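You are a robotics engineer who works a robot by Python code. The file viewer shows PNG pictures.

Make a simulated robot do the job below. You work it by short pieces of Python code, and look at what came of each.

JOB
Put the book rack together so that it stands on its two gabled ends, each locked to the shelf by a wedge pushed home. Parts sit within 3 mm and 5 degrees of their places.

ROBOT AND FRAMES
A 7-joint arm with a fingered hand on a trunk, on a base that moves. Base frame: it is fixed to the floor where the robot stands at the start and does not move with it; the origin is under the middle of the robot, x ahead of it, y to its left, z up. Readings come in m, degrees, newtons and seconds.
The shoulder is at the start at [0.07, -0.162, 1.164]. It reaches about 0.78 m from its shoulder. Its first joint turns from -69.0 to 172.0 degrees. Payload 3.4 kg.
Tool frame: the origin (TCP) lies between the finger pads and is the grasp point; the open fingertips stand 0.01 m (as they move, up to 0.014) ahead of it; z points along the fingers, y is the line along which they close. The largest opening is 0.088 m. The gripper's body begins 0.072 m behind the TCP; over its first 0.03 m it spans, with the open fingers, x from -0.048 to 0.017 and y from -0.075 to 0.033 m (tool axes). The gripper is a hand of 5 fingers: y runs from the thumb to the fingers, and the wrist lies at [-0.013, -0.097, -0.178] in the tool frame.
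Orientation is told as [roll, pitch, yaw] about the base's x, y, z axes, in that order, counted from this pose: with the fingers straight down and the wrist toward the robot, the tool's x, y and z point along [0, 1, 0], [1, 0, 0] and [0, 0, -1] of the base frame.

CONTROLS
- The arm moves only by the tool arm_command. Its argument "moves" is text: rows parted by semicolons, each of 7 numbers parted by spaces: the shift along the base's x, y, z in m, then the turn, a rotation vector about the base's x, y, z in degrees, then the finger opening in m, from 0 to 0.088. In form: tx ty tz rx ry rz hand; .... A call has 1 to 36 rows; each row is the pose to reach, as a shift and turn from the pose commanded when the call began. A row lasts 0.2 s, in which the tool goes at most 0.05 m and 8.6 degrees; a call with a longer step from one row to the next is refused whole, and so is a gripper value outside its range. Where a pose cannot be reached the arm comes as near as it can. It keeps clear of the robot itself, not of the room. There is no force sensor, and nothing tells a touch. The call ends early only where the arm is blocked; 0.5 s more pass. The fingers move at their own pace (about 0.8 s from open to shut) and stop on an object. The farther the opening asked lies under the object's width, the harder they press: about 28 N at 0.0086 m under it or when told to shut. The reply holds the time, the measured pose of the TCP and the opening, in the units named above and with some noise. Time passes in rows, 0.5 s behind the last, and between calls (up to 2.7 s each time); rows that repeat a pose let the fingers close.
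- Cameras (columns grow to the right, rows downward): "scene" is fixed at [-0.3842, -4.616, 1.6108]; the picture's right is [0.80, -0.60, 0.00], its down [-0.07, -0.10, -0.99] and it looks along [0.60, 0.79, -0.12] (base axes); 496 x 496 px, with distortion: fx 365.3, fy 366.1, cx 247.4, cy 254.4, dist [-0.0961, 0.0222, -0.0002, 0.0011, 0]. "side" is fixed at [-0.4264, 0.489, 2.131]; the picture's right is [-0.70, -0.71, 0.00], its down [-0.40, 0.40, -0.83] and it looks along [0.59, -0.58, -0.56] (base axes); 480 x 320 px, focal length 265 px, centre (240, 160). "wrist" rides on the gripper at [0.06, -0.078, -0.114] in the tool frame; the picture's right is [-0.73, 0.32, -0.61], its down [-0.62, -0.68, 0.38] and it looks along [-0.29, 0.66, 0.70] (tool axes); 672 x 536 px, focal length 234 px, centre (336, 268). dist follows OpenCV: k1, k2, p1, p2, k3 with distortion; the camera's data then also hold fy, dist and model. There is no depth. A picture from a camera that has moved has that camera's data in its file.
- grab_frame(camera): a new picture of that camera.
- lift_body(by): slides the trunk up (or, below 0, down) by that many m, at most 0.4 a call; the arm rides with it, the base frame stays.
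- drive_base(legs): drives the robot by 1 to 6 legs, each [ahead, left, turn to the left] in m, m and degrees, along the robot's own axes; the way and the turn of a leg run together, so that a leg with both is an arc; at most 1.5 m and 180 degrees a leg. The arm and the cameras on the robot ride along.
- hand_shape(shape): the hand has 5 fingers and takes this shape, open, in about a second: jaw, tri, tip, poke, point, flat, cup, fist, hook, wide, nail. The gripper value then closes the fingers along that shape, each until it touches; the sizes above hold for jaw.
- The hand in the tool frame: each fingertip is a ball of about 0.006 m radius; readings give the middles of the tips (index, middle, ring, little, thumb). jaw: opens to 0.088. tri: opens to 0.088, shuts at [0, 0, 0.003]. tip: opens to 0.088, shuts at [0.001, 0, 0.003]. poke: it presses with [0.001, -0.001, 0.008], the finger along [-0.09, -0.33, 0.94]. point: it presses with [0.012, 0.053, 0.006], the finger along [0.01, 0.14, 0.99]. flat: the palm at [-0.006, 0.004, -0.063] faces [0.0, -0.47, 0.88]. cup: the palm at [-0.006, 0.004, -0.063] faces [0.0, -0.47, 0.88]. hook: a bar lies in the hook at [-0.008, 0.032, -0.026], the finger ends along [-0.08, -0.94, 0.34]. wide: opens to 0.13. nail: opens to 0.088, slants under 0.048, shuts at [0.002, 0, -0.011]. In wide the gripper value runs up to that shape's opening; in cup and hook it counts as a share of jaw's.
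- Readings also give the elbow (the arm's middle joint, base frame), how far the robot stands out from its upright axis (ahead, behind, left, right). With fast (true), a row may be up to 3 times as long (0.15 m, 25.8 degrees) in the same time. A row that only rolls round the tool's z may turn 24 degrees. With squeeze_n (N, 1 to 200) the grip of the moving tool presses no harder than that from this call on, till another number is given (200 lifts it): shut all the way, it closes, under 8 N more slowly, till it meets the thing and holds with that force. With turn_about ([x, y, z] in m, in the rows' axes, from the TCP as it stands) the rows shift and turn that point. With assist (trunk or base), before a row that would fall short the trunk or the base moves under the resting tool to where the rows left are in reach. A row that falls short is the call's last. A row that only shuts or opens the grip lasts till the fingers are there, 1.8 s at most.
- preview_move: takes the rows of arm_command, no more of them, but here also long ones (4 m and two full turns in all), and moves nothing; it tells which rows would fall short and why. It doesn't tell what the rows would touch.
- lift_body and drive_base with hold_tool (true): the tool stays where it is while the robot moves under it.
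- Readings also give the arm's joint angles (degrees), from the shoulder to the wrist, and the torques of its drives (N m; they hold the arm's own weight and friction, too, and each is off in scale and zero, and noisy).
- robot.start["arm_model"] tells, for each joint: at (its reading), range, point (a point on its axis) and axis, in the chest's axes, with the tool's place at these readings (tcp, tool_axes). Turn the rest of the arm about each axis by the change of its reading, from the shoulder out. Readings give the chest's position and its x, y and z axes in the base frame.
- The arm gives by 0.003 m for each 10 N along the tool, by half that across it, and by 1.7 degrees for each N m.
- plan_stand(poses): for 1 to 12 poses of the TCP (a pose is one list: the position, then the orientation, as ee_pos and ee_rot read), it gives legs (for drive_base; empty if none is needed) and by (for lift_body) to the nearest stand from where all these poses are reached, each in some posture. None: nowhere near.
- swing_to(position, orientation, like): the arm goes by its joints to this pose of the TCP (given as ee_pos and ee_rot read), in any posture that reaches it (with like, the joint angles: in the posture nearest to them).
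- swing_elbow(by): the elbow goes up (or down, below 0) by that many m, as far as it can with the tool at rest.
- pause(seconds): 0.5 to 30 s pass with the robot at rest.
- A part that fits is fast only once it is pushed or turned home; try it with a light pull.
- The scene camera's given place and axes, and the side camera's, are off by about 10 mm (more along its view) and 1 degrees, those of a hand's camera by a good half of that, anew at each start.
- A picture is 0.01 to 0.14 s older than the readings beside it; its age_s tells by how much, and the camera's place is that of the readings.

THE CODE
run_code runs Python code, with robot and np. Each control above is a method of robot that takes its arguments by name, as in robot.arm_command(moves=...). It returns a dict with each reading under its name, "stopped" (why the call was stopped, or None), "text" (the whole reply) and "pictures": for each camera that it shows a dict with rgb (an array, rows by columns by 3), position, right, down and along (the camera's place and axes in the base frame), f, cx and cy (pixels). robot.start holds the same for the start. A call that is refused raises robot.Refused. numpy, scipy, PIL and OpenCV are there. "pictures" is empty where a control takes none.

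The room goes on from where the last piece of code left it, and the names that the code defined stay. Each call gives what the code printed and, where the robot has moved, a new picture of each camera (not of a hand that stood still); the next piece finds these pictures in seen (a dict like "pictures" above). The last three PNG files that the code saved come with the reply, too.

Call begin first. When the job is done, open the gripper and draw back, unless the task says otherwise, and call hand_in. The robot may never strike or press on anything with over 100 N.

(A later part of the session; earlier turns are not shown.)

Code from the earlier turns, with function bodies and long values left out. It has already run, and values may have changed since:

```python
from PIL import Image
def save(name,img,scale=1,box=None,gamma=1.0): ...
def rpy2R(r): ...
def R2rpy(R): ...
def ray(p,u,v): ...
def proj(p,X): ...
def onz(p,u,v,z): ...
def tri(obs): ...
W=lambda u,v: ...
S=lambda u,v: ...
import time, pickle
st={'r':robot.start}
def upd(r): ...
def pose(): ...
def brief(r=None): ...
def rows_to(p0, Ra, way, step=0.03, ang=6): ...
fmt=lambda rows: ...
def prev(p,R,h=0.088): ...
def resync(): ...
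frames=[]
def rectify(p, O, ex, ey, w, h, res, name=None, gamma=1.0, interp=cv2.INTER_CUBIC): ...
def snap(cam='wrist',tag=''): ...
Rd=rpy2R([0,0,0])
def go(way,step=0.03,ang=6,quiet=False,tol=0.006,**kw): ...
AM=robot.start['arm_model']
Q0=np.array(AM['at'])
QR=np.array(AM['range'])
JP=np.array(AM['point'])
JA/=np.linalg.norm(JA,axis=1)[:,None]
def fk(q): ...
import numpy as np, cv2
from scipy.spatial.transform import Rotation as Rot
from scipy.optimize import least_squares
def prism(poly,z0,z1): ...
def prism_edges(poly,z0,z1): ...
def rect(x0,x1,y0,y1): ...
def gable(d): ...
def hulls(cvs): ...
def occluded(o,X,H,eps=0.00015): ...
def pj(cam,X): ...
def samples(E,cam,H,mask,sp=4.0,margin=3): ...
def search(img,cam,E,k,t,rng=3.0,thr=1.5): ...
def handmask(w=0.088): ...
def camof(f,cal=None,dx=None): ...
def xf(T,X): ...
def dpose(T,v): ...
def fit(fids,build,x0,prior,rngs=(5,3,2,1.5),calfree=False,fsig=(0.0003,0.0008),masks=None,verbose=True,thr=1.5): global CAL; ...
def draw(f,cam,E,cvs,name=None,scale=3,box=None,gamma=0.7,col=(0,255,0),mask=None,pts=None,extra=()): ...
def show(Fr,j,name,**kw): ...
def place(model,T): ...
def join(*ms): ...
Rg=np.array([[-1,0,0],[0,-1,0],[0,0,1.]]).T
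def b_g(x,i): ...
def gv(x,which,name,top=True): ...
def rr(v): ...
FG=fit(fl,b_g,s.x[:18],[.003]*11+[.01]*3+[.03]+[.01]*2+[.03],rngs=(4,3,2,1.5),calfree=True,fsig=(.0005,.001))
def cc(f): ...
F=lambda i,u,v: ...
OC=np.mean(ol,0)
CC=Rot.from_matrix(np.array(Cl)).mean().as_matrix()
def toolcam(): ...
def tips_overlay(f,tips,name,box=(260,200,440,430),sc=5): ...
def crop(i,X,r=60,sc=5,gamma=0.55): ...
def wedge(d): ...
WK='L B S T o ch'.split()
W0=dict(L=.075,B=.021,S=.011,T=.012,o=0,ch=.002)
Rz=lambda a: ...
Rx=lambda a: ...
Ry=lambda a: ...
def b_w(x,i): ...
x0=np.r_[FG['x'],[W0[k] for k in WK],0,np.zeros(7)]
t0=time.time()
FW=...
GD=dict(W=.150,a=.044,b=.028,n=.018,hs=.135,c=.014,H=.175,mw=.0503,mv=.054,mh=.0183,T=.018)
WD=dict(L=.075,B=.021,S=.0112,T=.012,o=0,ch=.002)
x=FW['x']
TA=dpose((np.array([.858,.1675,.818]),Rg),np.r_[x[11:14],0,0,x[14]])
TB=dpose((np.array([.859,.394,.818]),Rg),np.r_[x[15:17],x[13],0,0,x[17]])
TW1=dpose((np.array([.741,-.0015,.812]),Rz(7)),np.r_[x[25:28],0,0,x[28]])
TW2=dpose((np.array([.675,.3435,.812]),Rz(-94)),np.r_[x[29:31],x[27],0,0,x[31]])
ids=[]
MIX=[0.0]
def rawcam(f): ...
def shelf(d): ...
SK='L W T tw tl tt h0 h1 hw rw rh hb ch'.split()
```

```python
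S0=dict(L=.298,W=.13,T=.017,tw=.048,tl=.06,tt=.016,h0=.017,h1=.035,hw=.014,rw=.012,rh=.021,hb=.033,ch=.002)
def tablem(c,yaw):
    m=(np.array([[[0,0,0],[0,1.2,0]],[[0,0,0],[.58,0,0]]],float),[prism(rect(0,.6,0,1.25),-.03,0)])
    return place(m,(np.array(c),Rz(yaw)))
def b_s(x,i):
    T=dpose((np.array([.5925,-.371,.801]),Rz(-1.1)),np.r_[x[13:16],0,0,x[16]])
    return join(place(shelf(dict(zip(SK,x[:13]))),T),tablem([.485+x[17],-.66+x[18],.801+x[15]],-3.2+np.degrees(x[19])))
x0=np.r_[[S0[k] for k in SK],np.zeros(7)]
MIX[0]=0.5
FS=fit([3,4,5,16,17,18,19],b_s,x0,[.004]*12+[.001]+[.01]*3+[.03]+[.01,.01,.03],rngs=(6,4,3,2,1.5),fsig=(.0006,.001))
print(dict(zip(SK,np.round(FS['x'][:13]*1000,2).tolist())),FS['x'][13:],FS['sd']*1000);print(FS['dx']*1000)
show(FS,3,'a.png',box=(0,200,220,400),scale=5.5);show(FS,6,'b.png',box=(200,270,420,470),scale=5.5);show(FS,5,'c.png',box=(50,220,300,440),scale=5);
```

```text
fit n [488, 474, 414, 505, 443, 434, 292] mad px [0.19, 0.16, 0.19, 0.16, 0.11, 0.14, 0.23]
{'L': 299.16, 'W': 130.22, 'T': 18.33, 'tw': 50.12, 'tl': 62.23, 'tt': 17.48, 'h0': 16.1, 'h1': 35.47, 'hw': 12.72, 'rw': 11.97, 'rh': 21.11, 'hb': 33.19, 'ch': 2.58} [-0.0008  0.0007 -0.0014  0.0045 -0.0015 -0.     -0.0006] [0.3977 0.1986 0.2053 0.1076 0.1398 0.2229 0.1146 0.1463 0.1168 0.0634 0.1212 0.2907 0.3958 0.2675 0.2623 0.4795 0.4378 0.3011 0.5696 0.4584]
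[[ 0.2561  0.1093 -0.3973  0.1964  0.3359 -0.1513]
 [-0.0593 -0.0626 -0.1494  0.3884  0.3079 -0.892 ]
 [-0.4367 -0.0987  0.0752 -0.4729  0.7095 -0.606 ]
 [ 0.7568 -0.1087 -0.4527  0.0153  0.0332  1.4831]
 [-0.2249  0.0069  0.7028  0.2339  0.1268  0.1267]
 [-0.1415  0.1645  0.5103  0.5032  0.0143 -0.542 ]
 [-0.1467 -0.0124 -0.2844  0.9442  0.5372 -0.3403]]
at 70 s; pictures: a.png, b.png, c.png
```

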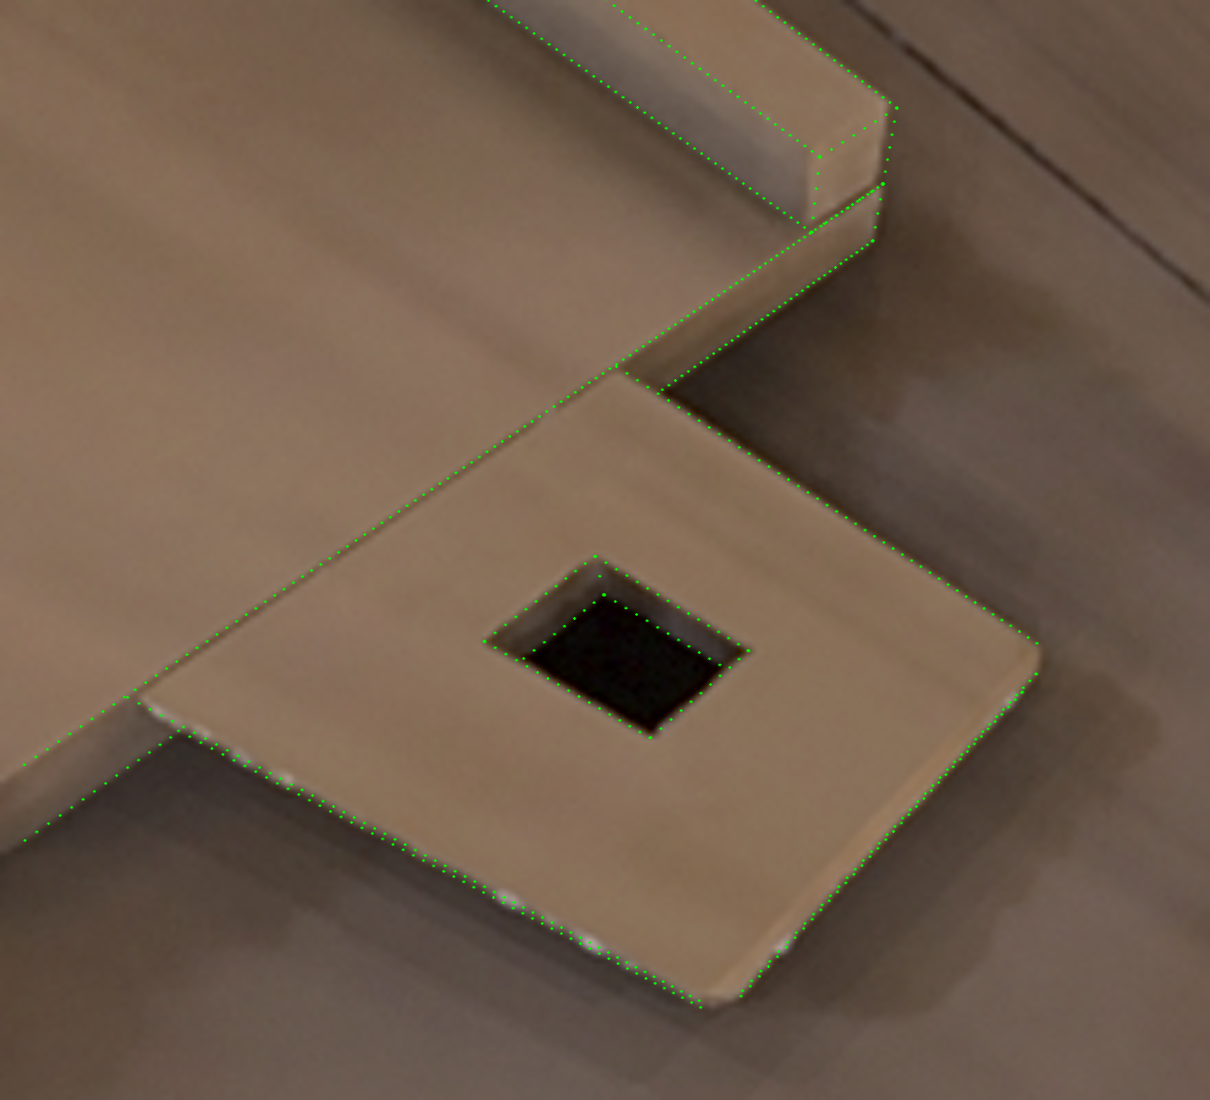

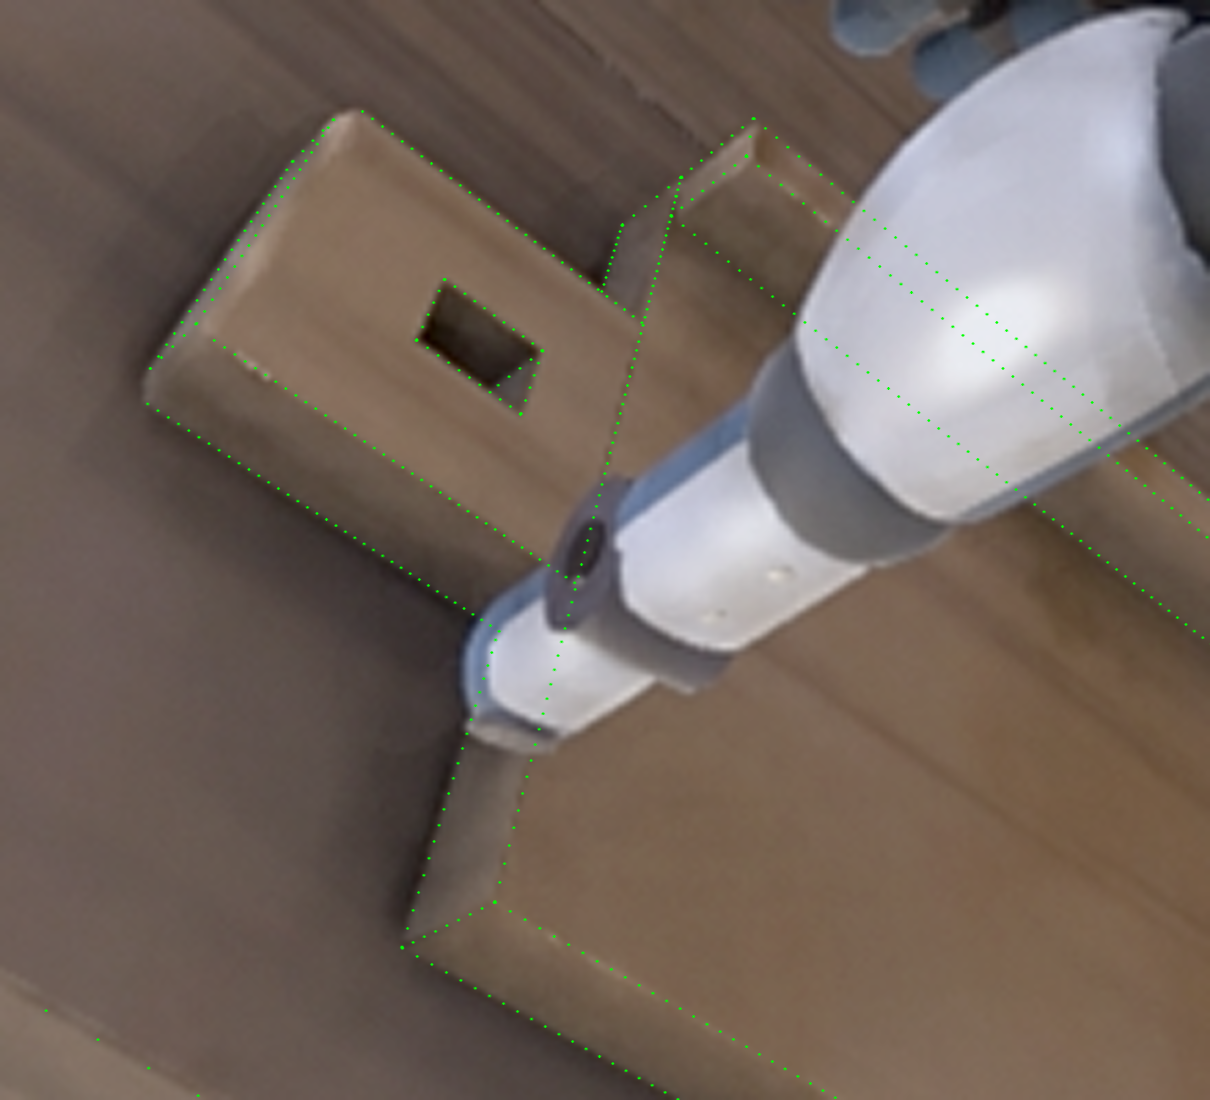

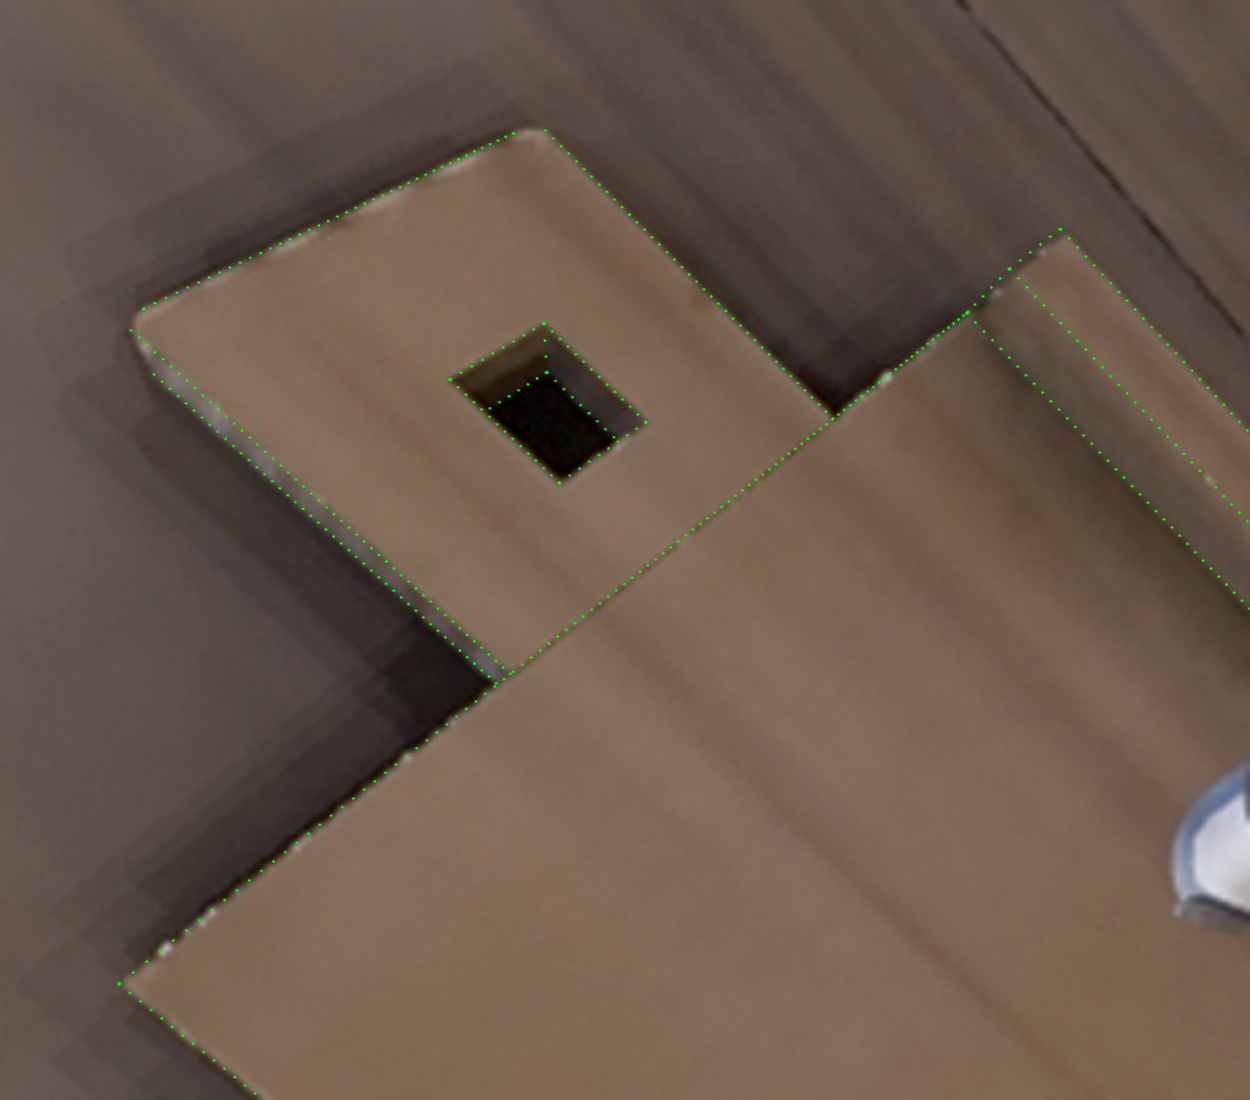

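```python
SD=dict(L=.2995,W=.130,T=.018,tw=.0497,tl=.062,tt=.0176,h0=.016,h1=.0355,hw=.0127,rw=.012,rh=.0215,hb=.0332,ch=.0026)
SM=shelf(SD)
x=FS['x'];TS=dpose((np.array([.5925,-.371,.801]),Rz(-1.1)),np.r_[x[13:16],0,0,x[16]]);print(TS[0],np.degrees(np.arctan2(TS[1][1,0],TS[1][0,0])))
TC=np.array([.485+x[17],-.66+x[18],.801+x[15]]);TYAW=-3.2+np.degrees(x[19]);print(TC,TYAW)
def chest(base=None,zc=None):
    r=st['r']
    if base is None: base=r['robot x, y, heading']
    if zc is None: zc=r['chest position'][2]
    return np.array([base[0],base[1]-0.002,zc]),Rz(base[2])
def ik(p,R,q0,base=None,zc=None,wq=0.02,mid=0.03):
    c,Rc=chest(base,zc);pl=Rc.T@(np.array(p)-c);Rl=Rc.T@R
    qm=QR.mean(1);qh=(QR[:,1]-QR[:,0])/2
    def res(q):
        pp,RR,_,_=fk(q)
        return np.r_[(pp-pl)*100,Rot.from_matrix(RR@Rl.T).as_rotvec()*20,wq*np.radians(q-q0),mid*((q-qm)/qh)**3*3]
    s=least_squares(res,np.clip(q0,QR[:,0]+1,QR[:,1]-1),bounds=(QR[:,0],QR[:,1]),max_nfev=60)
    pp,RR,pts,_=fk(s.x)
    return s.x,np.linalg.norm(s.fun[:6]),pts@Rc.T+c
go([((0.60,-0.40,1.0),rpy2R([0,-20,0]),0.088)])
q,e,pts=ik([0.68,-0.5,1.02],rpy2R([0,-20,-10]),np.array([50,50,-50,95,-120,40,-120.]));print(q,e,pts[3])
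r=upd(robot.swing_to(position=[0.68,-0.5,1.02],orientation=[0,-20,-10],like=list(q)));brief();resync()
res={}
for h in (0.088,0.05,0.035,0.018):
    for a in (0,15,25,35,45,60):
        r=go([([0.68,-0.5,1.02],rpy2R([0,-a,0]),h,3)],quiet=True)
        b=r['robot x, y, heading'];d=Rz(b[2])[:,0]
        res[h,a]=r['stands out'][0]-(np.array(r['ee_pos'])-[b[0],b[1],0])@d
        dt=pose()[1].T@d;tp=np.array(r['fingertips'])
        print(h,a,'support %.4f'%res[h,a],'tips %.4f'%((tp@dt).max()+.006),r['bad'])
    print(r['width'],r['fingertips'],r['joint angles']);snap(tag='hand%g'%h)
Image.fromarray(np.vstack([np.hstack([cv2.resize(f['rgb'][200:430,230:480],None,fx=2.5,fy=2.5,interpolation=cv2.INTER_CUBIC) for f in frames[k:k+2 or None]]) for k in(-4,-2)])).save('a.png')
```

```text
[92.5, 56.4, -105.3, 122.7, -155.1, 72.2, -87.1] tau [9.56, -0.51, 5.04, 0.6, -0.69, 0.05, 0.11] elbow [0.3972, -0.7076, 1.2108] base [0.1354, -0.3015, -0.6]
0.088 0 support 0.0605 tips 0.0559 False
0.088 15 support 0.0537 tips 0.0545 False
0.088 25 support 0.0500 tips 0.0521 False
!! stopped None ['out of reach, approached as far as the arm can: row 2 (row 2: joint 5 at its end (1 is at the shoulder); short by 0.0 m and 6.0 degrees)'] {'out of reach, approached as far as the arm can': 'row 2 (row 2: joint 5 at its end (1 is at the shoulder); short by 0.0 m and 6.0 degrees)'}
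pos [0.6814, -0.5006, 1.0197] rot [-0.2, -25.8, 0.1] w 0.0875 err mm [ 1.4 -0.6 -0.3] deg [-0.2  9.2 -0. ] q [71.8, 62.7, -83.5, 124.5, -163.5, 63.2, -101.0] tau [9.47, 1.89, 4.98, 1.25, -0.66, -0.22, 0.1]
0.088 35 support 0.0489 tips 0.0518 True
!! stopped None ['out of reach, approached as far as the arm can: row 1 (row 1: joint 5 at its end (1 is at the shoulder); short by 0.0 m and 5.0 degrees)'] {'out of reach, approached as far as the arm can': 'row 1 (row 1: joint 5 at its end (1 is at the shoulder); short by 0.0 m and 5.0 degrees)'}
pos [0.6801, -0.5015, 1.0208] rot [0.1, -26.3, -0.1] w 0.0875 err mm [ 0.1 -1.5  0.8] deg [ 0.1 18.7 -0. ] q [64.4, 62.3, -75.1, 124.4, -164.1, 63.6, -104.5] tau [8.68, 3.39, 5.24, 1.71, -0.66, -0.28, 0.07]
0.088 45 support 0.0502 tips 0.0516 True
!! stopped None ['out of reach, approached as far as the arm can: row 1 (row 1: joint 5 at its end (1 is at the shoulder); short by 0.0 m and 5.0 degrees)'] {'out of reach, approached as far as the arm can': 'row 1 (row 1: joint 5 at its end (1 is at the shoulder); short by 0.0 m and 5.0 degrees)'}
pos [0.6796, -0.5017, 1.021] rot [0.1, -26.4, -0.1] w 0.0875 err mm [-0.4 -1.7  1. ] deg [ 0.1 33.6 -0. ] q [53.3, 60.2, -61.2, 124.5, -163.5, 65.4, -111.5] tau [8.51, 4.3, 4.82, 1.53, -0.66, -0.33, 0.09]
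0.088 60 support 0.0507 tips 0.0516 True
0.0875 [[0.0045, 0.0488, 0.0021], [-0.0086, 0.0494, 0.0028], [-0.0226, 0.0496, 0.0004], [-0.0355, 0.0485, -0.0166], [-0.0005, -0.0505, 0.001]] [53.3, 60.2, -61.2, 124.5, -163.5, 65.4, -111.5]
0.05 0 support 0.0541 tips 0.0393 False
0.05 15 support 0.0448 tips 0.0376 False
0.05 25 support 0.0390 tips 0.0363 False
!! stopped None ['out of reach, approached as far as the arm can: row 2 (row 2: joint 5 at its end (1 is at the shoulder); short by 0.001 m and 5.0 degrees)'] {'out of reach, approached as far as the arm can': 'row 2 (row 2: joint 5 at its end (1 is at the shoulder); short by 0.001 m and 5.0 degrees)'}
pos [0.6809, -0.5003, 1.0198] rot [-0.3, -26.6, 0.1] w 0.0489 err mm [ 0.9 -0.3 -0.2] deg [-0.3  8.4 -0.1] q [43.2, 56.1, -48.4, 124.4, -163.9, 67.7, -119.2] tau [9.0, 4.26, 4.62, 2.22, -0.62, -0.29, 0.07]
0.05 35 support 0.0384 tips 0.0361 True
!! stopped None ['out of reach, approached as far as the arm can: row 1 (row 1: joint 5 at its end (1 is at the shoulder); short by 0.0 m and 4.0 degrees)'] {'out of reach, approached as far as the arm can': 'row 1 (row 1: joint 5 at its end (1 is at the shoulder); short by 0.0 m and 4.0 degrees)'}
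pos [0.6802, -0.5004, 1.0198] rot [-0.2, -26.6, 0.1] w 0.0489 err mm [ 0.2 -0.4 -0.2] deg [-0.2 18.4 -0. ] q [36.5, 52.2, -39.0, 124.5, -163.9, 69.4, -125.8] tau [8.33, 5.46, 4.26, 2.73, -0.55, -0.35, 0.1]
0.05 45 support 0.0381 tips 0.0361 True
!! stopped None ['out of reach, approached as far as the arm can: row 1 (row 1: joint 5 at its end (1 is at the shoulder); short by 0.001 m and 5.0 degrees)'] {'out of reach, approached as far as the arm can': 'row 1 (row 1: joint 5 at its end (1 is at the shoulder); short by 0.001 m and 5.0 degrees)'}
pos [0.6795, -0.5007, 1.0207] rot [0.2, -26.7, -0.1] w 0.0489 err mm [-0.5 -0.7  0.7] deg [ 0.2 33.3  0. ] q [35.4, 51.7, -37.4, 124.7, -163.7, 69.4, -126.5] tau [8.96, 4.7, 4.49, 2.29, -0.57, -0.41, 0.09]
0.05 60 support 0.0388 tips 0.0361 True
0.0489 [[0.0046, 0.0316, 0.0042], [-0.0098, 0.0293, 0.0032], [-0.0228, 0.0321, 0.0008], [-0.0352, 0.0329, -0.01], [0.0001, -0.031, 0.0021]] [35.4, 51.7, -37.4, 124.7, -163.7, 69.4, -126.5]
0.035 0 support 0.0502 tips 0.0324 False
0.035 15 support 0.0418 tips 0.0303 False
0.035 25 support 0.0348 tips 0.0292 False
!! stopped None ['out of reach, approached as far as the arm can: row 2 (row 2: joint 5 at its end (1 is at the shoulder); short by 0.001 m and 5.0 degrees)'] {'out of reach, approached as far as the arm can': 'row 2 (row 2: joint 5 at its end (1 is at the shoulder); short by 0.001 m and 5.0 degrees)'}
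pos [0.6809, -0.5011, 1.0184] rot [0.0, -26.7, 0.1] w 0.0359 err mm [ 0.9 -1.1 -1.6] deg [-0.   8.3  0.1] q [42.3, 55.9, -46.8, 124.4, -163.4, 67.5, -120.1] tau [9.05, 4.68, 4.55, 2.22, -0.57, -0.29, 0.09]
0.035 35 support 0.0334 tips 0.0290 True
!! stopped None ['out of reach, approached as far as the arm can: row 1 (row 1: joint 5 at its end (1 is at the shoulder); short by 0.001 m and 4.0 degrees)'] {'out of reach, approached as far as the arm can': 'row 1 (row 1: joint 5 at its end (1 is at the shoulder); short by 0.001 m and 4.0 degrees)'}
pos [0.6808, -0.5006, 1.0182] rot [-0.1, -26.7, 0.1] w 0.0359 err mm [ 0.8 -0.6 -1.8] deg [-0.1 18.3  0. ] q [35.3, 51.4, -37.3, 124.2, -163.6, 69.1, -127.1] tau [8.98, 4.85, 4.3, 2.34, -0.57, -0.36, 0.11]
0.035 45 support 0.0335 tips 0.0290 True
!! stopped None ['out of reach, approached as far as the arm can: row 1 (row 1: joint 5 at its end (1 is at the shoulder); short by 0.0 m and 5.0 degrees)'] {'out of reach, approached as far as the arm can': 'row 1 (row 1: joint 5 at its end (1 is at the shoulder); short by 0.0 m and 5.0 degrees)'}
pos [0.6817, -0.5006, 1.0201] rot [-0.1, -27.0, 0.3] w 0.0359 err mm [ 1.7 -0.6  0.1] deg [-0.2 33.   0.2] q [34.4, 50.8, -35.9, 124.5, -164.0, 69.4, -128.2] tau [8.49, 4.75, 4.84, 2.59, -0.53, -0.35, 0.01]
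0.035 60 support 0.0326 tips 0.0290 True
0.0359 [[0.0058, 0.0238, 0.0034], [-0.0091, 0.0243, 0.0026], [-0.0225, 0.024, -0.0004], [-0.0346, 0.026, -0.0103], [0.0007, -0.024, 0.0015]] [34.4, 50.8, -35.9, 124.5, -164.0, 69.4, -128.2]
0.018 0 support 0.0431 tips 0.0236 False
0.018 15 support 0.0362 tips 0.0222 False
0.018 25 support 0.0302 tips 0.0218 False
!! stopped None ['out of reach, approached as far as the arm can: row 2 (row 2: joint 5 at its end (1 is at the shoulder); short by 0.0 m and 5.0 degrees)'] {'out of reach, approached as far as the arm can': 'row 2 (row 2: joint 5 at its end (1 is at the shoulder); short by 0.0 m and 5.0 degrees)'}
pos [0.6791, -0.5014, 1.0197] rot [0.1, -26.4, 0.0] w 0.0174 err mm [-0.9 -1.4 -0.3] deg [0.1 8.6 0.1] q [46.4, 57.9, -52.5, 124.6, -163.3, 66.9, -116.4] tau [9.24, 4.01, 4.61, 1.75, -0.6, -0.25, 0.08]
0.018 35 support 0.0292 tips 0.0218 True
!! stopped None ['out of reach, approached as far as the arm can: row 1 (row 1: joint 5 at its end (1 is at the shoulder); short by 0.001 m and 4.0 degrees)'] {'out of reach, approached as far as the arm can': 'row 1 (row 1: joint 5 at its end (1 is at the shoulder); short by 0.001 m and 4.0 degrees)'}
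pos [0.6794, -0.5018, 1.0198] rot [0.3, -27.1, 0.0] w 0.0174 err mm [-0.6 -1.8 -0.2] deg [ 0.2 17.9  0.2] q [36.2, 52.8, -39.2, 124.7, -164.1, 68.5, -124.9] tau [8.17, 5.33, 4.51, 2.62, -0.58, -0.42, 0.08]
0.018 45 support 0.0289 tips 0.0217 True
!! stopped None ['out of reach, approached as far as the arm can: row 1 (row 1: joint 5 at its end (1 is at the shoulder); short by 0.001 m and 5.0 degrees)'] {'out of reach, approached as far as the arm can': 'row 1 (row 1: joint 5 at its end (1 is at the shoulder); short by 0.001 m and 5.0 degrees)'}
pos [0.6793, -0.5021, 1.0197] rot [0.3, -27.1, -0.1] w 0.0174 err mm [-0.7 -2.1 -0.3] deg [ 0.2 32.9  0.1] q [34.3, 51.2, -35.8, 124.9, -163.8, 69.5, -127.5] tau [8.77, 5.34, 4.4, 2.45, -0.58, -0.47, 0.06]
0.018 60 support 0.0290 tips 0.0217 True
0.0174 [[0.005, 0.0141, 0.0032], [-0.009, 0.0156, 0.0038], [-0.0236, 0.0162, -0.0002], [-0.0349, 0.0175, -0.0102], [-0.0001, -0.0162, 0.0036]] [34.3, 51.2, -35.8, 124.9, -163.8, 69.5, -127.5]
at 97 s; pictures: scene, wrist, side, a.png
```

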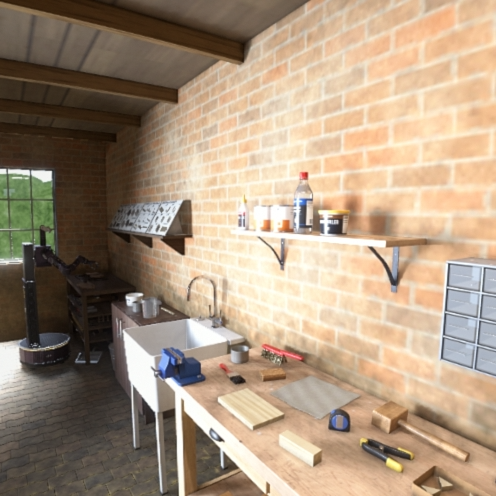

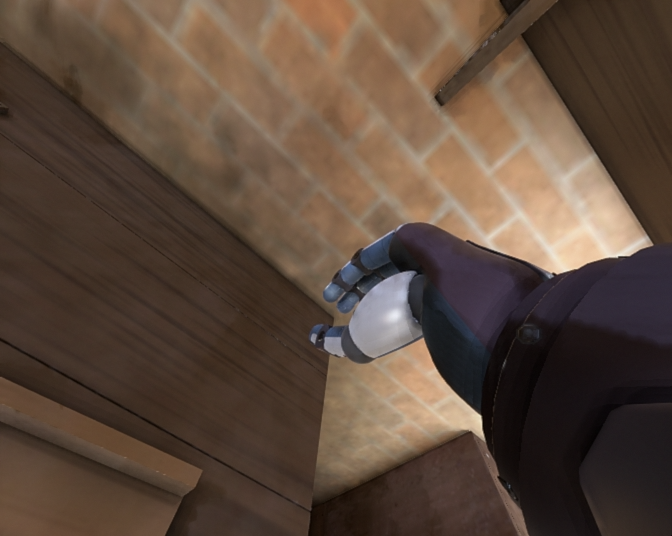

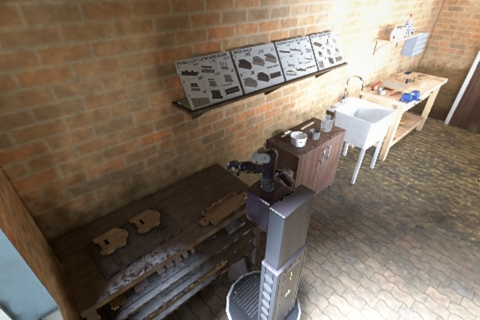

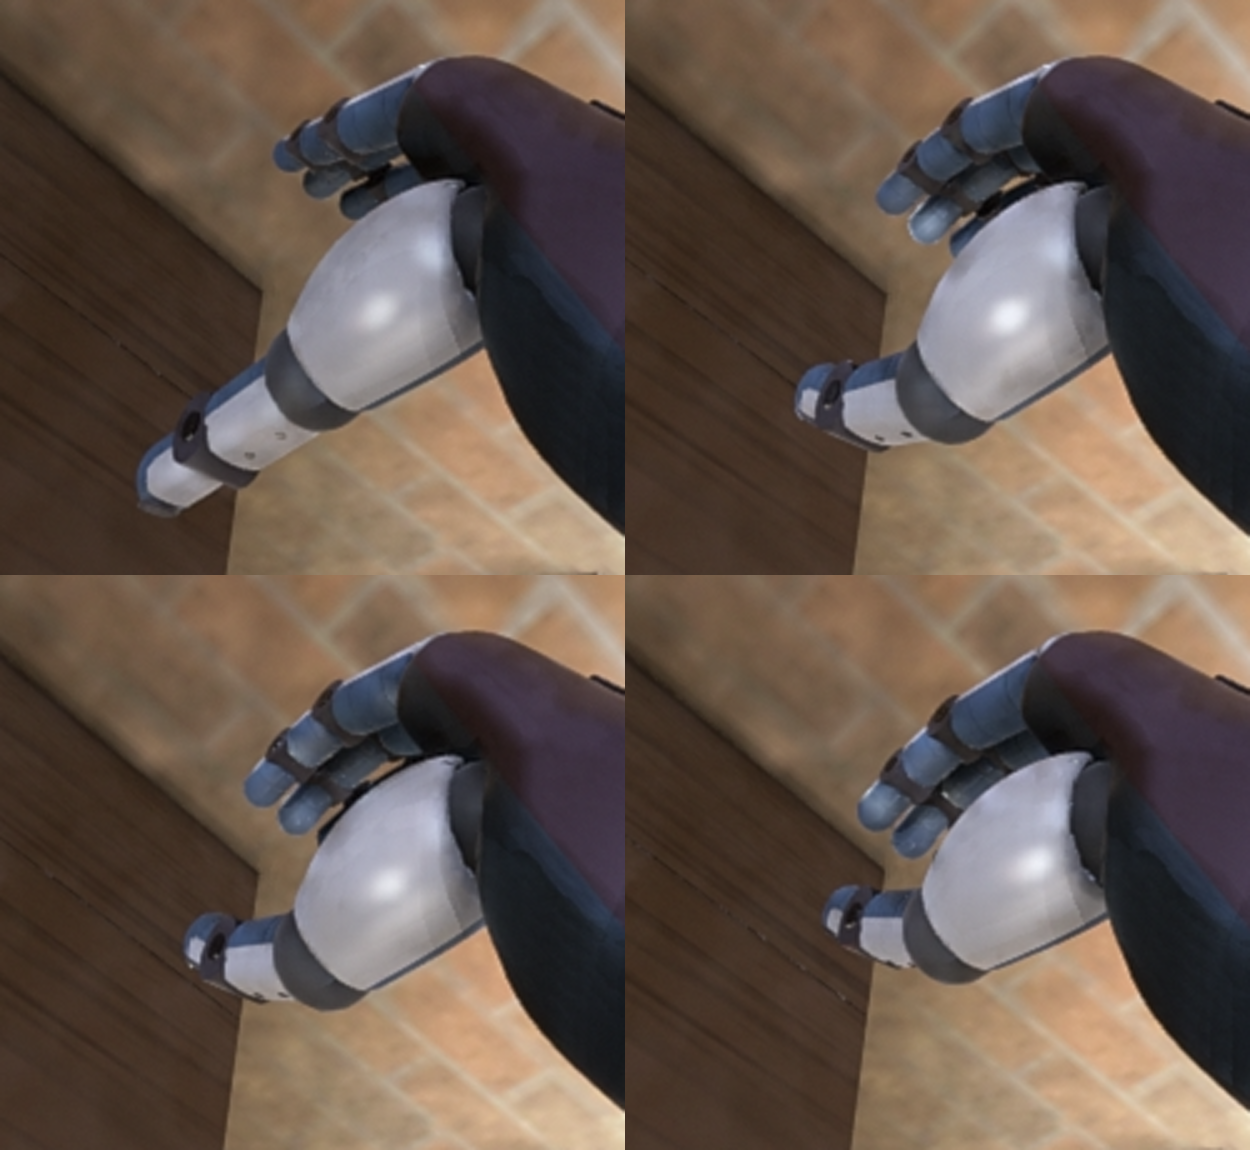

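```python
def frame_zy(z,y):
    z=np.array(z,float);z/=np.linalg.norm(z);y=np.array(y,float);y-=z*(y@z);y/=np.linalg.norm(y);return np.stack([np.cross(y,z),y,z],1)
def Rpick(a): a=np.radians(a);return frame_zy([0,np.cos(a),-np.sin(a)],[0,-np.sin(a),-np.cos(a)])
def margin(q): return np.minimum(q-QR[:,0],QR[:,1]-q)
seeds=[np.array(s,float) for s in ([45,50,-40,90,60,-50,40],[45,50,-40,90,-120,50,-140],[45,50,-40,90,0,-50,0],[45,50,-40,90,120,-50,-60],[45,50,-40,90,-60,50,60],[45,50,-40,90,60,-50,140])]
def explore(p,R,base,zc):
    out=[]
    for s in seeds:
        q,e,pts=ik(p,R,s,base,zc,wq=0.003)
        if e<0.1 and not any(abs(q-o[0]).max()<15 for o in out): out.append((q,pts))
    for q,pts in out: print('   ',np.round(q),'min margin',np.round(margin(q).min()),'elbow',np.round(pts[3],2))
    if not out: print('    none')
for n,p,R,base,zc in [('rail',[.65,-.37,.83],Rd,[.135,-.3,0],1.2),('rail2',[.65,-.55,.83],Rd,[.135,-.3,0],1.2),
  ('pick',[.849,.025,.845],Rpick(25),[.22,0,30],1.2),('pick',[.849,.025,.845],Rpick(25),[.22,-0.1,45],1.25),('mid',[.80,.025,.95],Rpick(70),[.22,-0.1,45],1.25),('up',[.75,-.05,1.0],Rpick(107),[.22,-0.1,45],1.25),('up',[.75,-.2,1.0],Rpick(107),[.22,-0.1,0],1.35),
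  ('ins',[.6,-.72,.9],Rpick(107),[.18,-0.25,-30],1.3),('ins',[.6,-.72,.9],Rpick(90),[.18,-0.35,-10],1.3),('wedge',[.6,-.72,.88],rpy2R([45,0,0]),[.1,-0.55,0],1.2)]:
    print(n,base,zc);explore(p,R,base,zc)
```

```text
rail [0.135, -0.3, 0] 1.2
    [ 64.  34. -93. 102.  27. -68.  83.] min margin 13.0 elbow [ 0.45 -0.61  1.08]
    [  77.   32. -113.  102. -150.   62.  -84.] min margin 14.0 elbow [ 0.47 -0.6   1.13]
rail2 [0.135, -0.3, 0] 1.2
    [ 47.  58. -71. 100.  35. -51.  56.] min margin 30.0 elbow [ 0.35 -0.71  1.08]
    [  56.   59.  -83.  100. -146.   48. -119.] min margin 18.0 elbow [ 0.36 -0.71  1.1 ]
pick [0.22, 0, 30] 1.2
    [ 58.  55. -77.  64. 107. -55. 116.] min margin 26.0 elbow [ 0.63 -0.23  1.1 ]
    [ 63.  56. -86.  64. -68.  52. -65.] min margin 29.0 elbow [ 0.63 -0.22  1.11]
pick [0.22, -0.1, 45] 1.25
    [ 40.  57. -58.  61.  99. -50. 122.] min margin 31.0 elbow [ 0.65 -0.25  1.12]
    [ 45.  58. -69.  61. -74.  46. -60.] min margin 35.0 elbow [ 0.66 -0.24  1.13]
mid [0.22, -0.1, 45] 1.25
    [ 103.   46. -135.   81.  102.  -74.  164.] min margin 7.0 elbow [ 0.69 -0.15  1.28]
    [ 103.   46. -134.   81.  -79.   74.  -16.] min margin 7.0 elbow [ 0.69 -0.15  1.28]
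    [  92.  -17.  115.   81. -115.  -63.   81.] min margin 6.0 elbow [0.55 0.1  1.25]
up [0.22, -0.1, 45] 1.25
    none
up [0.22, -0.1, 0] 1.35
    none
ins [0.18, -0.25, -30] 1.3
    [ 32. -12.   4.  61. -62. -70.  71.] min margin 11.0 elbow [ 0.35 -0.46  1.06]
    [  80.   10. -137.   61. -125.   75.  -43.] min margin 6.0 elbow [ 0.4  -0.6   1.23]
    [  32.  -14.    7.   61.  115.   68. -110.] min margin 9.0 elbow [ 0.36 -0.45  1.06]
    [  77.   13. -129.   61.   48.  -78.  134.] min margin 3.0 elbow [ 0.39 -0.61  1.21]
ins [0.18, -0.35, -10] 1.3
    [  86.   38. -132.   91.   59.  -76.  150.] min margin 5.0 elbow [ 0.44 -0.74  1.26]
    [  89.   36. -138.   91. -118.   72.  -28.] min margin 9.0 elbow [ 0.45 -0.73  1.27]
    [  27.  -21.   36.   91.  121.   75. -134.] min margin 2.0 elbow [ 0.39 -0.45  1.05]
wedge [0.1, -0.55, 0] 1.2
    [ 24.  57. -41.  99.  81. -31.  31.] min margin 45.0 elbow [ 0.27 -0.96  1.04]
    [  44.   63.  -70.   99.  -92.   17. -146.] min margin 26.0 elbow [ 0.29 -0.98  1.09]
    [  79.   62. -117.   99.   44.    2.   92.] min margin 30.0 elbow [ 0.33 -0.97  1.16]
at 97 s; pictures: none, as the robot has not moved
```

```python
def rod(a,t):
    K=np.array([[0,-a[2],a[1]],[a[2],0,-a[0]],[-a[1],a[0],0]]);return np.eye(3)+np.sin(t)*K+(1-np.cos(t))*K@K
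KS=[np.array([[0,-a[2],a[1]],[a[2],0,-a[0]],[-a[1],a[0],0]]) for a in JA];KK=[k@k for k in KS]
TCP0=np.array(AM['tcp']);TA0=Rot.from_matrix(np.array(AM['tool_axes']).T).as_matrix()
def fkb(q):
    N=len(q);R=np.tile(np.eye(3),(N,1,1));t=np.zeros((N,3));pts=np.zeros((N,7,3));axs=np.zeros((N,7,3));th=np.radians(q-Q0)
    for i in range(7):
        pts[:,i]=R@JP[i]+t;axs[:,i]=R@JA[i]
        Ri=np.eye(3)+np.sin(th[:,i])[:,None,None]*KS[i]+(1-np.cos(th[:,i]))[:,None,None]*KK[i]
        R=R@Ri;t=pts[:,i]-R@JP[i]
    return R@TCP0+t,R@TA0,pts,axs
QM=QR.mean(1);QH=(QR[:,1]-QR[:,0])/2
def ikb(pl,Rl,q,it=25,null=1.0):
    q=q.copy()
    for k in range(it):
        p,R,pts,axs=fkb(q)
        e=np.concatenate([pl-p,0.25*Rot.from_matrix(Rl@R.transpose(0,2,1)).as_rotvec()],1)
        J=np.concatenate([np.cross(axs,p[:,None]-pts),0.25*axs],2).transpose(0,2,1)
        Jp=J.transpose(0,2,1)@np.linalg.inv(J@J.transpose(0,2,1)+1e-4*np.eye(6))
        dq=(Jp@e[...,None])[...,0]
        if k<it-4:
            m=np.minimum(q-QR[:,0],QR[:,1]-q);g=-np.sign(q-QM)*np.exp(-m/15)*0.4*null
            dq+=g-(Jp@(J@g[...,None]))[...,0]
        dq*=np.minimum(1,0.4/np.abs(dq).max(1,keepdims=True).clip(1e-9))
        q=np.clip(q+np.degrees(dq),QR[:,0],QR[:,1])
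    p,R,pts,axs=fkb(q)
    err=np.linalg.norm(pl-p,axis=1)+0.25*np.linalg.norm(Rot.from_matrix(Rl@R.transpose(0,2,1)).as_rotvec(),axis=1)
    return q,err,pts
def front_x(y): return TC[0]+np.tan(np.radians(-TYAW))*(y-TC[1])
def stands(xs=(0.30,0.36,0.45),ys=np.arange(-.9,.31,.1),hs=range(-90,91,15),zs=(1.1,1.2,1.3,1.4)):
    return np.array([[front_x(y)-d,y,h,z] for d in xs for y in ys for h in hs for z in zs])
def path_eval(path,S,seed,top=8,show_=True):
    c=np.stack([S[:,0],S[:,1]-.002,S[:,3]],1);Rc=Rot.from_euler('z',S[:,2:3],degrees=True).as_matrix();RcT=Rc.transpose(0,2,1)
    q=np.tile(np.array(seed,float),(len(S),1));sc=np.full(len(S),99.);Qs=[];idx=np.arange(len(S));ez=np.full(len(S),9.)
    for n,(p,R) in enumerate(path):
        pl=(RcT[idx]@(np.array(p)-c[idx])[...,None])[...,0];Rl=RcT[idx]@R
        qn,err,pts=ikb(pl,Rl,q[idx],35 if n==0 else 12)
        m=np.minimum(qn-QR[:,0],QR[:,1]-qn);m[:,3]=np.minimum(m[:,3],qn[:,3]-15);m[:,1]=np.minimum(m[:,1],qn[:,1]+5)
        sc[idx]=np.minimum(sc[idx],np.where(err<0.003,m.min(1),-99));q[idx]=qn;Qs.append(q.copy());ez[idx]=np.minimum(ez[idx],pts[:,3,2]+c[idx,2])
        idx=idx[sc[idx]>-5]
        if len(idx)==0:break
    sc[ez<0.93]-=30
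    o=np.argsort(-sc)[:top]
    if show_:
        for j in o: print(np.round(S[j],2),'margin %.0f'%sc[j],'elbow z %.2f'%ez[j],np.round(Qs[0][j]),np.round(Qs[-1][j]))
    return sc,np.array(Qs)
def densify(way,step=0.05,ang=15):
    out=[(np.array(way[0][0],float),way[0][1])]
    for r_ in rows_to(out[0][0],out[0][1],[(w[0],w[1],0) for w in way[1:]],step,ang):
        out.append((out[0][0]+r_[:3],Rot.from_rotvec(r_[3:6],degrees=True).as_matrix()@out[0][1]))
    return out
t0=time.time()
S=stands(xs=(0.29,0.34),ys=np.arange(-.5,.31,.08),hs=range(-15,106,15),zs=(1.1,1.2,1.3,1.4))
pk=densify([([.849,-.04,.90],Rpick(25)),([.849,.025,.845],Rpick(25)),([.83,.03,.95],Rpick(60)),([.78,.03,1.0],Rz(-20)@Rpick(90)),([.74,0,1.0],Rz(-70)@Rpick(100))])
for sd in ([45,55,-60,60,-70,50,-60],[45,55,-60,60,100,-50,120]):
    print('pick, yaw -');path_eval(pk,S,sd,5)
pk=densify([([.849,-.04,.90],Rpick(25)),([.849,.025,.845],Rpick(25)),([.83,.03,.95],Rpick(60)),([.78,.03,1.0],Rz(20)@Rpick(90)),([.74,0,1.0],Rz(90)@Rpick(100))])
for sd in ([45,55,-60,60,-70,50,-60],[45,55,-60,60,100,-50,120]):
    print('pick, yaw +');path_eval(pk,S,sd,5)
print(time.time()-t0)
```

```text
pick, yaw -
[ 0.23  0.06 75.    1.3 ] margin 7 elbow z 1.21 [ -21.   81.  -99.   45.   64.   68. -149.] [-28. 112. -59.  81. -19.  74. -11.]
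[ 0.24  0.14 60.    1.3 ] margin 6 elbow z 1.19 [  -8.   81.  -88.   35.   33.   66. -140.] [-40. 115. -39.  82. -29.  75.  -8.]
[ 0.23 -0.02 90.    1.3 ] margin 4 elbow z 1.14 [ 115.  139. -131.   46.  -55.   63. -103.] [-16. 108. -80.  75.  -8.  77. -15.]
[ 0.24  0.14 75.    1.2 ] margin 4 elbow z 1.14 [  96.  128. -130.   42.  -36.   75. -116.] [-22. 124. -85.  85.  -9.  77. -33.]
[ 0.23 -0.02 75.    1.3 ] margin 3 elbow z 1.23 [   2.   90. -103.   60.   51.   52. -146.] [-38. 113. -38.  79. -20.  78.   1.]
pick, yaw -
[ 0.23  0.06 75.    1.3 ] margin 1 elbow z 1.13 [ 124.  132. -132.   45.  114.  -69.   75.] [-25. 111. -60.  81. 159. -74. 171.]
[ 0.24  0.14 75.    1.2 ] margin 1 elbow z 1.13 [ 100.  130. -124.   42.  134.  -77.   67.] [ -4. 123. -88.  85. 157. -80. 158.]
[ 0.24  0.14 60.    1.2 ] margin 0 elbow z 1.14 [  96.  117. -125.   58.  135.  -68.   75.] [-27. 129. -55.  88. 158. -81. 165.]
[ 0.23 -0.02 90.    1.3 ] margin 0 elbow z 1.14 [ 116.  140. -129.   46.  121.  -64.   78.] [  3. 107. -90.  75. 163. -78. 172.]
[ 0.23 -0.1   0.    1.1 ] margin -6 elbow z 1.05 [  90.    9. -102.   43.  124.  -68.  117.] [ 81. -11. -97.  12. 120. -70. 107.]
pick, yaw +
[ 0.17 -0.18 90.    1.2 ] margin 16 elbow z 1.18 [  48.  106. -125.   58.   18.   49. -112.] [  14.  131.  -70.  128. -142.   52.  -39.]
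[ 0.22 -0.26 90.    1.2 ] margin 10 elbow z 1.20 [  43.  109. -105.   77.   -2.   32.  -93.] [  -6.  130.  -43.  129. -129.   61.  -34.]
[ 0.18 -0.1  75.    1.2 ] margin 10 elbow z 1.18 [  33.  103.  -98.   63.    4.   46. -108.] [  14.  127.  -61.  134. -146.   58.  -44.]
[ 0.18 -0.1  90.    1.2 ] margin 9 elbow z 1.12 [  88.  123. -130.   53.  -28.   57.  -96.] [  35.  138.  -92.  133. -152.   51.  -46.]
[  0.17  -0.18 105.     1.2 ] margin 8 elbow z 1.10 [  99.  131. -126.   41.  -40.   64.  -91.] [  26.  139.  -98.  125. -150.   43.  -32.]
pick, yaw +
[  0.22  -0.26 105.     1.2 ] margin 13 elbow z 1.12 [  92.  134. -121.   69.  129.  -49.  111.] [ 21. 133. -79. 129.  44. -57. 144.]
[ 0.18 -0.1  90.    1.2 ] margin 9 elbow z 1.11 [ 100.  128. -121.   53.  129.  -64.   92.] [ 33. 138. -92. 133.  27. -50. 137.]
[ 0.17 -0.18 90.    1.2 ] margin 9 elbow z 1.10 [ 101.  121. -123.   58.  128.  -58.  103.] [ 20. 130. -72. 128.  39. -55. 137.]
[ 0.23  0.06 75.    1.3 ] margin 8 elbow z 1.13 [ 124.  132. -132.   45.  114.  -69.   75.] [  51.  128. -126.  136.  -13.  -58.  147.]
[  0.17  -0.18 105.     1.2 ] margin 7 elbow z 1.10 [ 103.  133. -118.   41.  128.  -67.   93.] [ 30. 140. -99. 125.  32. -45. 143.]
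1.7250442504882812
at 97 s; pictures: none, as the robot has not moved
```

```python
S=stands(xs=(0.29,0.34,0.45),ys=np.arange(-1.0,.01,.08),hs=range(-75,106,15),zs=(1.1,1.2,1.3,1.4))
for al in (90,105):
    pk=densify([([.6,-.80,.97],Rpick(al)),([.6,-.79,.90],Rpick(al)),([.6,-.70,.90],Rpick(al))])
    for sd in ([60,45,-90,70,-110,60,-50],[60,45,-90,70,60,-60,130]):
        print('right edge, thumb inside',al);path_eval(pk,S,sd,4)
pk=densify([([.40,-.3,.97],Rz(-90)@Rpick(100)),([.41,-.3,.90],Rz(-90)@Rpick(100)),([.49,-.3,.90],Rz(-90)@Rpick(100))])
for sd in ([60,45,-90,70,-110,60,-50],[60,45,-90,70,60,-60,130]):
    print('front edge, thumb inside');path_eval(pk,S[S[:,0]<front_x(S[:,1])-.3],sd,4)
pk=densify([([.6,-.73,.95],rpy2R([45,0,0])),([.6,-.72,.86],rpy2R([45,0,0]))])
for sd in ([44,63,-70,99,-92,30,-146],[24,57,-41,99,81,-31,31]):
    print('wedge right');path_eval(pk,S,sd,4)
```

```text
right edge, thumb inside 90
[  0.14  -0.76 105.     1.4 ] margin 42 elbow z 1.32 [ -13.   91. -104.  102.  -98.    9.   22.] [ -6.  84. -90.  87. -78.  31.   4.]
[ 0.03 -0.68 90.    1.4 ] margin 40 elbow z 1.31 [  -6.   91. -103.   79.  -55.   22.  -37.] [  4.  81. -93.  66. -71.  41. -24.]
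[ 0.04 -0.52 75.    1.4 ] margin 40 elbow z 1.30 [  -9.   89. -103.   71.  -58.   16.  -47.] [  4.  81. -97.  68. -85.  33. -23.]
[ 0.14 -0.68 90.    1.4 ] margin 38 elbow z 1.33 [  -6.   94. -103.  106. -122.   22.   33.] [   1.   84.  -89.   94. -103.   40.   16.]
right edge, thumb inside 90
[ 0.05 -0.28 45.    1.2 ] margin 34 elbow z 1.24 [ 30. 113. -95.  62. 100. -47.  95.] [  9. 110. -78.  82.  85. -45. 127.]
[ 0.17 -0.2  30.    1.2 ] margin 31 elbow z 1.26 [ 31. 116. -88.  75.  86. -44.  97.] [ 16. 113. -79.  96.  66. -45. 133.]
[ 0.17 -0.2  30.    1.3 ] margin 31 elbow z 1.28 [ 30. 102. -99.  66.  83. -34. 107.] [ 21.  96. -89.  83.  58. -43. 141.]
[ 0.22 -0.2  15.    1.4 ] margin 29 elbow z 1.28 [ 34.  84. -92.  64.  58. -40. 120.] [ 26.  74. -85.  73.  42. -52. 141.]
right edge, thumb inside 105
[  0.14  -0.68 105.     1.4 ] margin 41 elbow z 1.28 [ -17.   83. -105.   95.  -87.   19.   12.] [ -7.  77. -94.  81. -76.  40.   2.]
[  0.19  -0.68 105.     1.4 ] margin 39 elbow z 1.28 [ -16.   82. -104.  105. -113.   23.   41.] [ -5.  77. -94.  92. -88.  40.  19.]
[ 0.15 -0.52 90.    1.4 ] margin 38 elbow z 1.27 [ -24.   78. -105.   89. -126.   17.   40.] [ -11.   75.  -98.   84. -102.   34.   17.]
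[ 0.05 -0.44 75.    1.3 ] margin 36 elbow z 1.26 [ -12.   97. -111.   78.  -73.   18.  -34.] [ -7.  93. -92.  81. -94.  40. -15.]
right edge, thumb inside 105
[ 0.17 -0.12 30.    1.2 ] margin 30 elbow z 1.22 [ 39. 109. -99.  61.  69. -41. 105.] [ 24. 107. -90.  85.  52. -51. 139.]
[ 0.06 -0.2  45.    1.1 ] margin 28 elbow z 1.17 [ 30. 116. -93.  51.  91. -50.  89.] [  3. 119. -80.  80.  83. -46. 125.]
[ 0.06 -0.2  45.    1.2 ] margin 27 elbow z 1.19 [  39.  105. -110.   47.   89.  -43.  100.] [ 15. 104. -88.  72.  71. -49. 134.]
[ 0.22 -0.12 30.    1.2 ] margin 25 elbow z 1.24 [  36.  115. -105.   72.   64.  -36.  116.] [  32.  112. -102.   94.   44.  -51.  147.]
front edge, thumb inside
[ 0.18 -0.04 60.    1.4 ] margin 35 elbow z 1.31 [  -8.   89. -104.  105.  -11.   24.  -26.] [ -7.  78. -95.  75. -17.  46. -16.]
[ 0.17 -0.12 75.    1.4 ] margin 35 elbow z 1.29 [ -11.   85. -107.  109.   26.   23.  -53.] [ -11.   76. -100.   79.    7.   43.  -29.]
[ 0.16 -0.44 75.    1.4 ] margin 30 elbow z 1.27 [ 30.  77. -87. 114. -63.  37.  74.] [ 25.  69. -83.  83. -45.  51.  46.]
[ 0.15 -0.52 90.    1.4 ] margin 30 elbow z 1.28 [ 25.  82. -83. 108. -42.  33.  61.] [ 18.  73. -79.  75. -28.  51.  38.]
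front edge, thumb inside
[ 0.15 -0.52 90.    1.4 ] margin 30 elbow z 1.29 [ 37.  82. -96. 108. -39.  32.  58.] [ 23.  73. -86.  75. -24.  51.  35.]
[  0.15  -0.52 105.     1.4 ] margin 30 elbow z 1.31 [ 11.  91. -89. 108.   5.  29.  15.] [  3.  79. -86.  74.   7.  51.  10.]
[ 0.16 -0.44 90.    1.4 ] margin 29 elbow z 1.30 [  6.  88. -78. 115. -32.  24.  42.] [  1.  78. -74.  84. -20.  44.  25.]
[  0.15  -0.6  105.     1.3 ] margin 27 elbow z 1.29 [ 19. 104. -75. 113. -16.  38.  50.] [ 14.  93. -80.  85.  -7.  54.  32.]
wedge right
[ 0.04 -0.6  30.    1.3 ] margin 49 elbow z 1.19 [  23.   86.  -71.   94. -108.  -13. -114.] [  22.   72.  -76.   77. -115.  -19. -111.]
[ 0.04 -0.6   0.    1.1 ] margin 43 elbow z 1.02 [  74.   59.  -74.  100.  -94.   38. -126.] [  66.   56.  -81.   96.  -99.   25. -128.]
[ 0.15 -0.6   0.    1.4 ] margin 43 elbow z 1.20 [  33.   52.  -79.   88. -118.    0. -129.] [  39.   38. -101.   61. -121.  -20. -117.]
[ 0.2  -0.52 15.    1.4 ] margin 42 elbow z 1.22 [  11.   76.  -77.   92. -113.  -27. -127.] [  14.   59.  -83.   68. -122.  -34. -118.]
wedge right
[ 0.04 -0.6  15.    1.3 ] margin 52 elbow z 1.09 [ 18.  62. -39.  90.  90. -20.  28.] [ 15.  47. -34.  72. 104. -21.  -2.]
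[ 0.2  -0.52 15.    1.4 ] margin 52 elbow z 1.21 [ -7.  74. -54.  92.  56.  22.  60.] [  3.  57. -64.  68.  41.  29.  71.]
[ 0.15 -0.6  15.    1.4 ] margin 51 elbow z 1.20 [  2.  63. -49.  93.  74.   4.  38.] [ 19.  51. -77.  68.  59.  20.  58.]
[ 0.03 -0.68 15.    1.3 ] margin 51 elbow z 1.11 [ 25.  54. -44.  93.  57. -24.  58.] [ 29.  46. -59.  75.  70.  -9.  44.]
at 97 s; pictures: none, as the robot has not moved
```

```python
S=stands(xs=(0.29,0.34,0.40),ys=np.arange(-.6,.01,.05),hs=range(-30,46,15),zs=(1.1,1.2,1.3))
pk=densify([([.65,-.37,.93],Rd),([.65,-.37,.83],Rd),([.67,-.55,.83],Rd),([.67,-.55,.93],Rd)])
path_eval(pk,S,st['r']['joint angles'],5)
print(path_eval(pk,np.array([[.135,-.3,0,1.2],[.135,-.3,15,1.2],[.135,-.2,0,1.2]]),st['r']['joint angles'],5)[0])
print(st['r']['chest position'])
```

```text
[  0.17  -0.2  -15.     1.1 ] margin 24 elbow z 1.09 [ 112.   34. -116.  115. -117.   57. -102.] [ 103.   54. -108.   97. -103.   50. -145.]
[  0.11  -0.25 -15.     1.1 ] margin 24 elbow z 1.09 [ 109.   19. -114.   97. -111.   54. -106.] [ 102.   39. -108.   84. -101.   49. -143.]
[  0.17  -0.25 -15.     1.1 ] margin 23 elbow z 1.10 [ 114.   24. -118.  113. -117.   57.  -94.] [ 104.   49. -109.  102. -109.   52. -134.]
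[  0.22  -0.2  -30.     1.1 ] margin 23 elbow z 1.10 [ 113.   18. -114.  116. -117.   54.  -99.] [ 104.   39. -109.   98. -102.   47. -143.]
[  0.11  -0.2  -15.     1.2 ] margin 22 elbow z 1.13 [  91.   27. -109.   95. -128.   53. -109.] [  89.   41. -109.   76. -104.   37. -150.]
[ 0.14 -0.3   0.    1.2 ] margin 14 elbow z 1.13 [  98.   32. -120.  112. -135.   62.  -82.] [  84.   62. -101.  105. -130.   52. -120.]
[ 0.14 -0.2   0.    1.2 ] margin 13 elbow z 1.13 [  88.   53. -106.  114. -137.   61. -103.] [  83.   70. -100.   95. -116.   42. -143.]
[ 0.14 -0.3  15.    1.2 ] margin 9 elbow z 1.14 [  96.   56. -118.  122. -140.   69.  -82.] [  67.   85.  -84.  113. -132.   51. -120.]
[13.9725  8.5703 13.2107]
[0.1384, -0.3029, 1.2092]
at 97 s; pictures: none, as the robot has not moved
```

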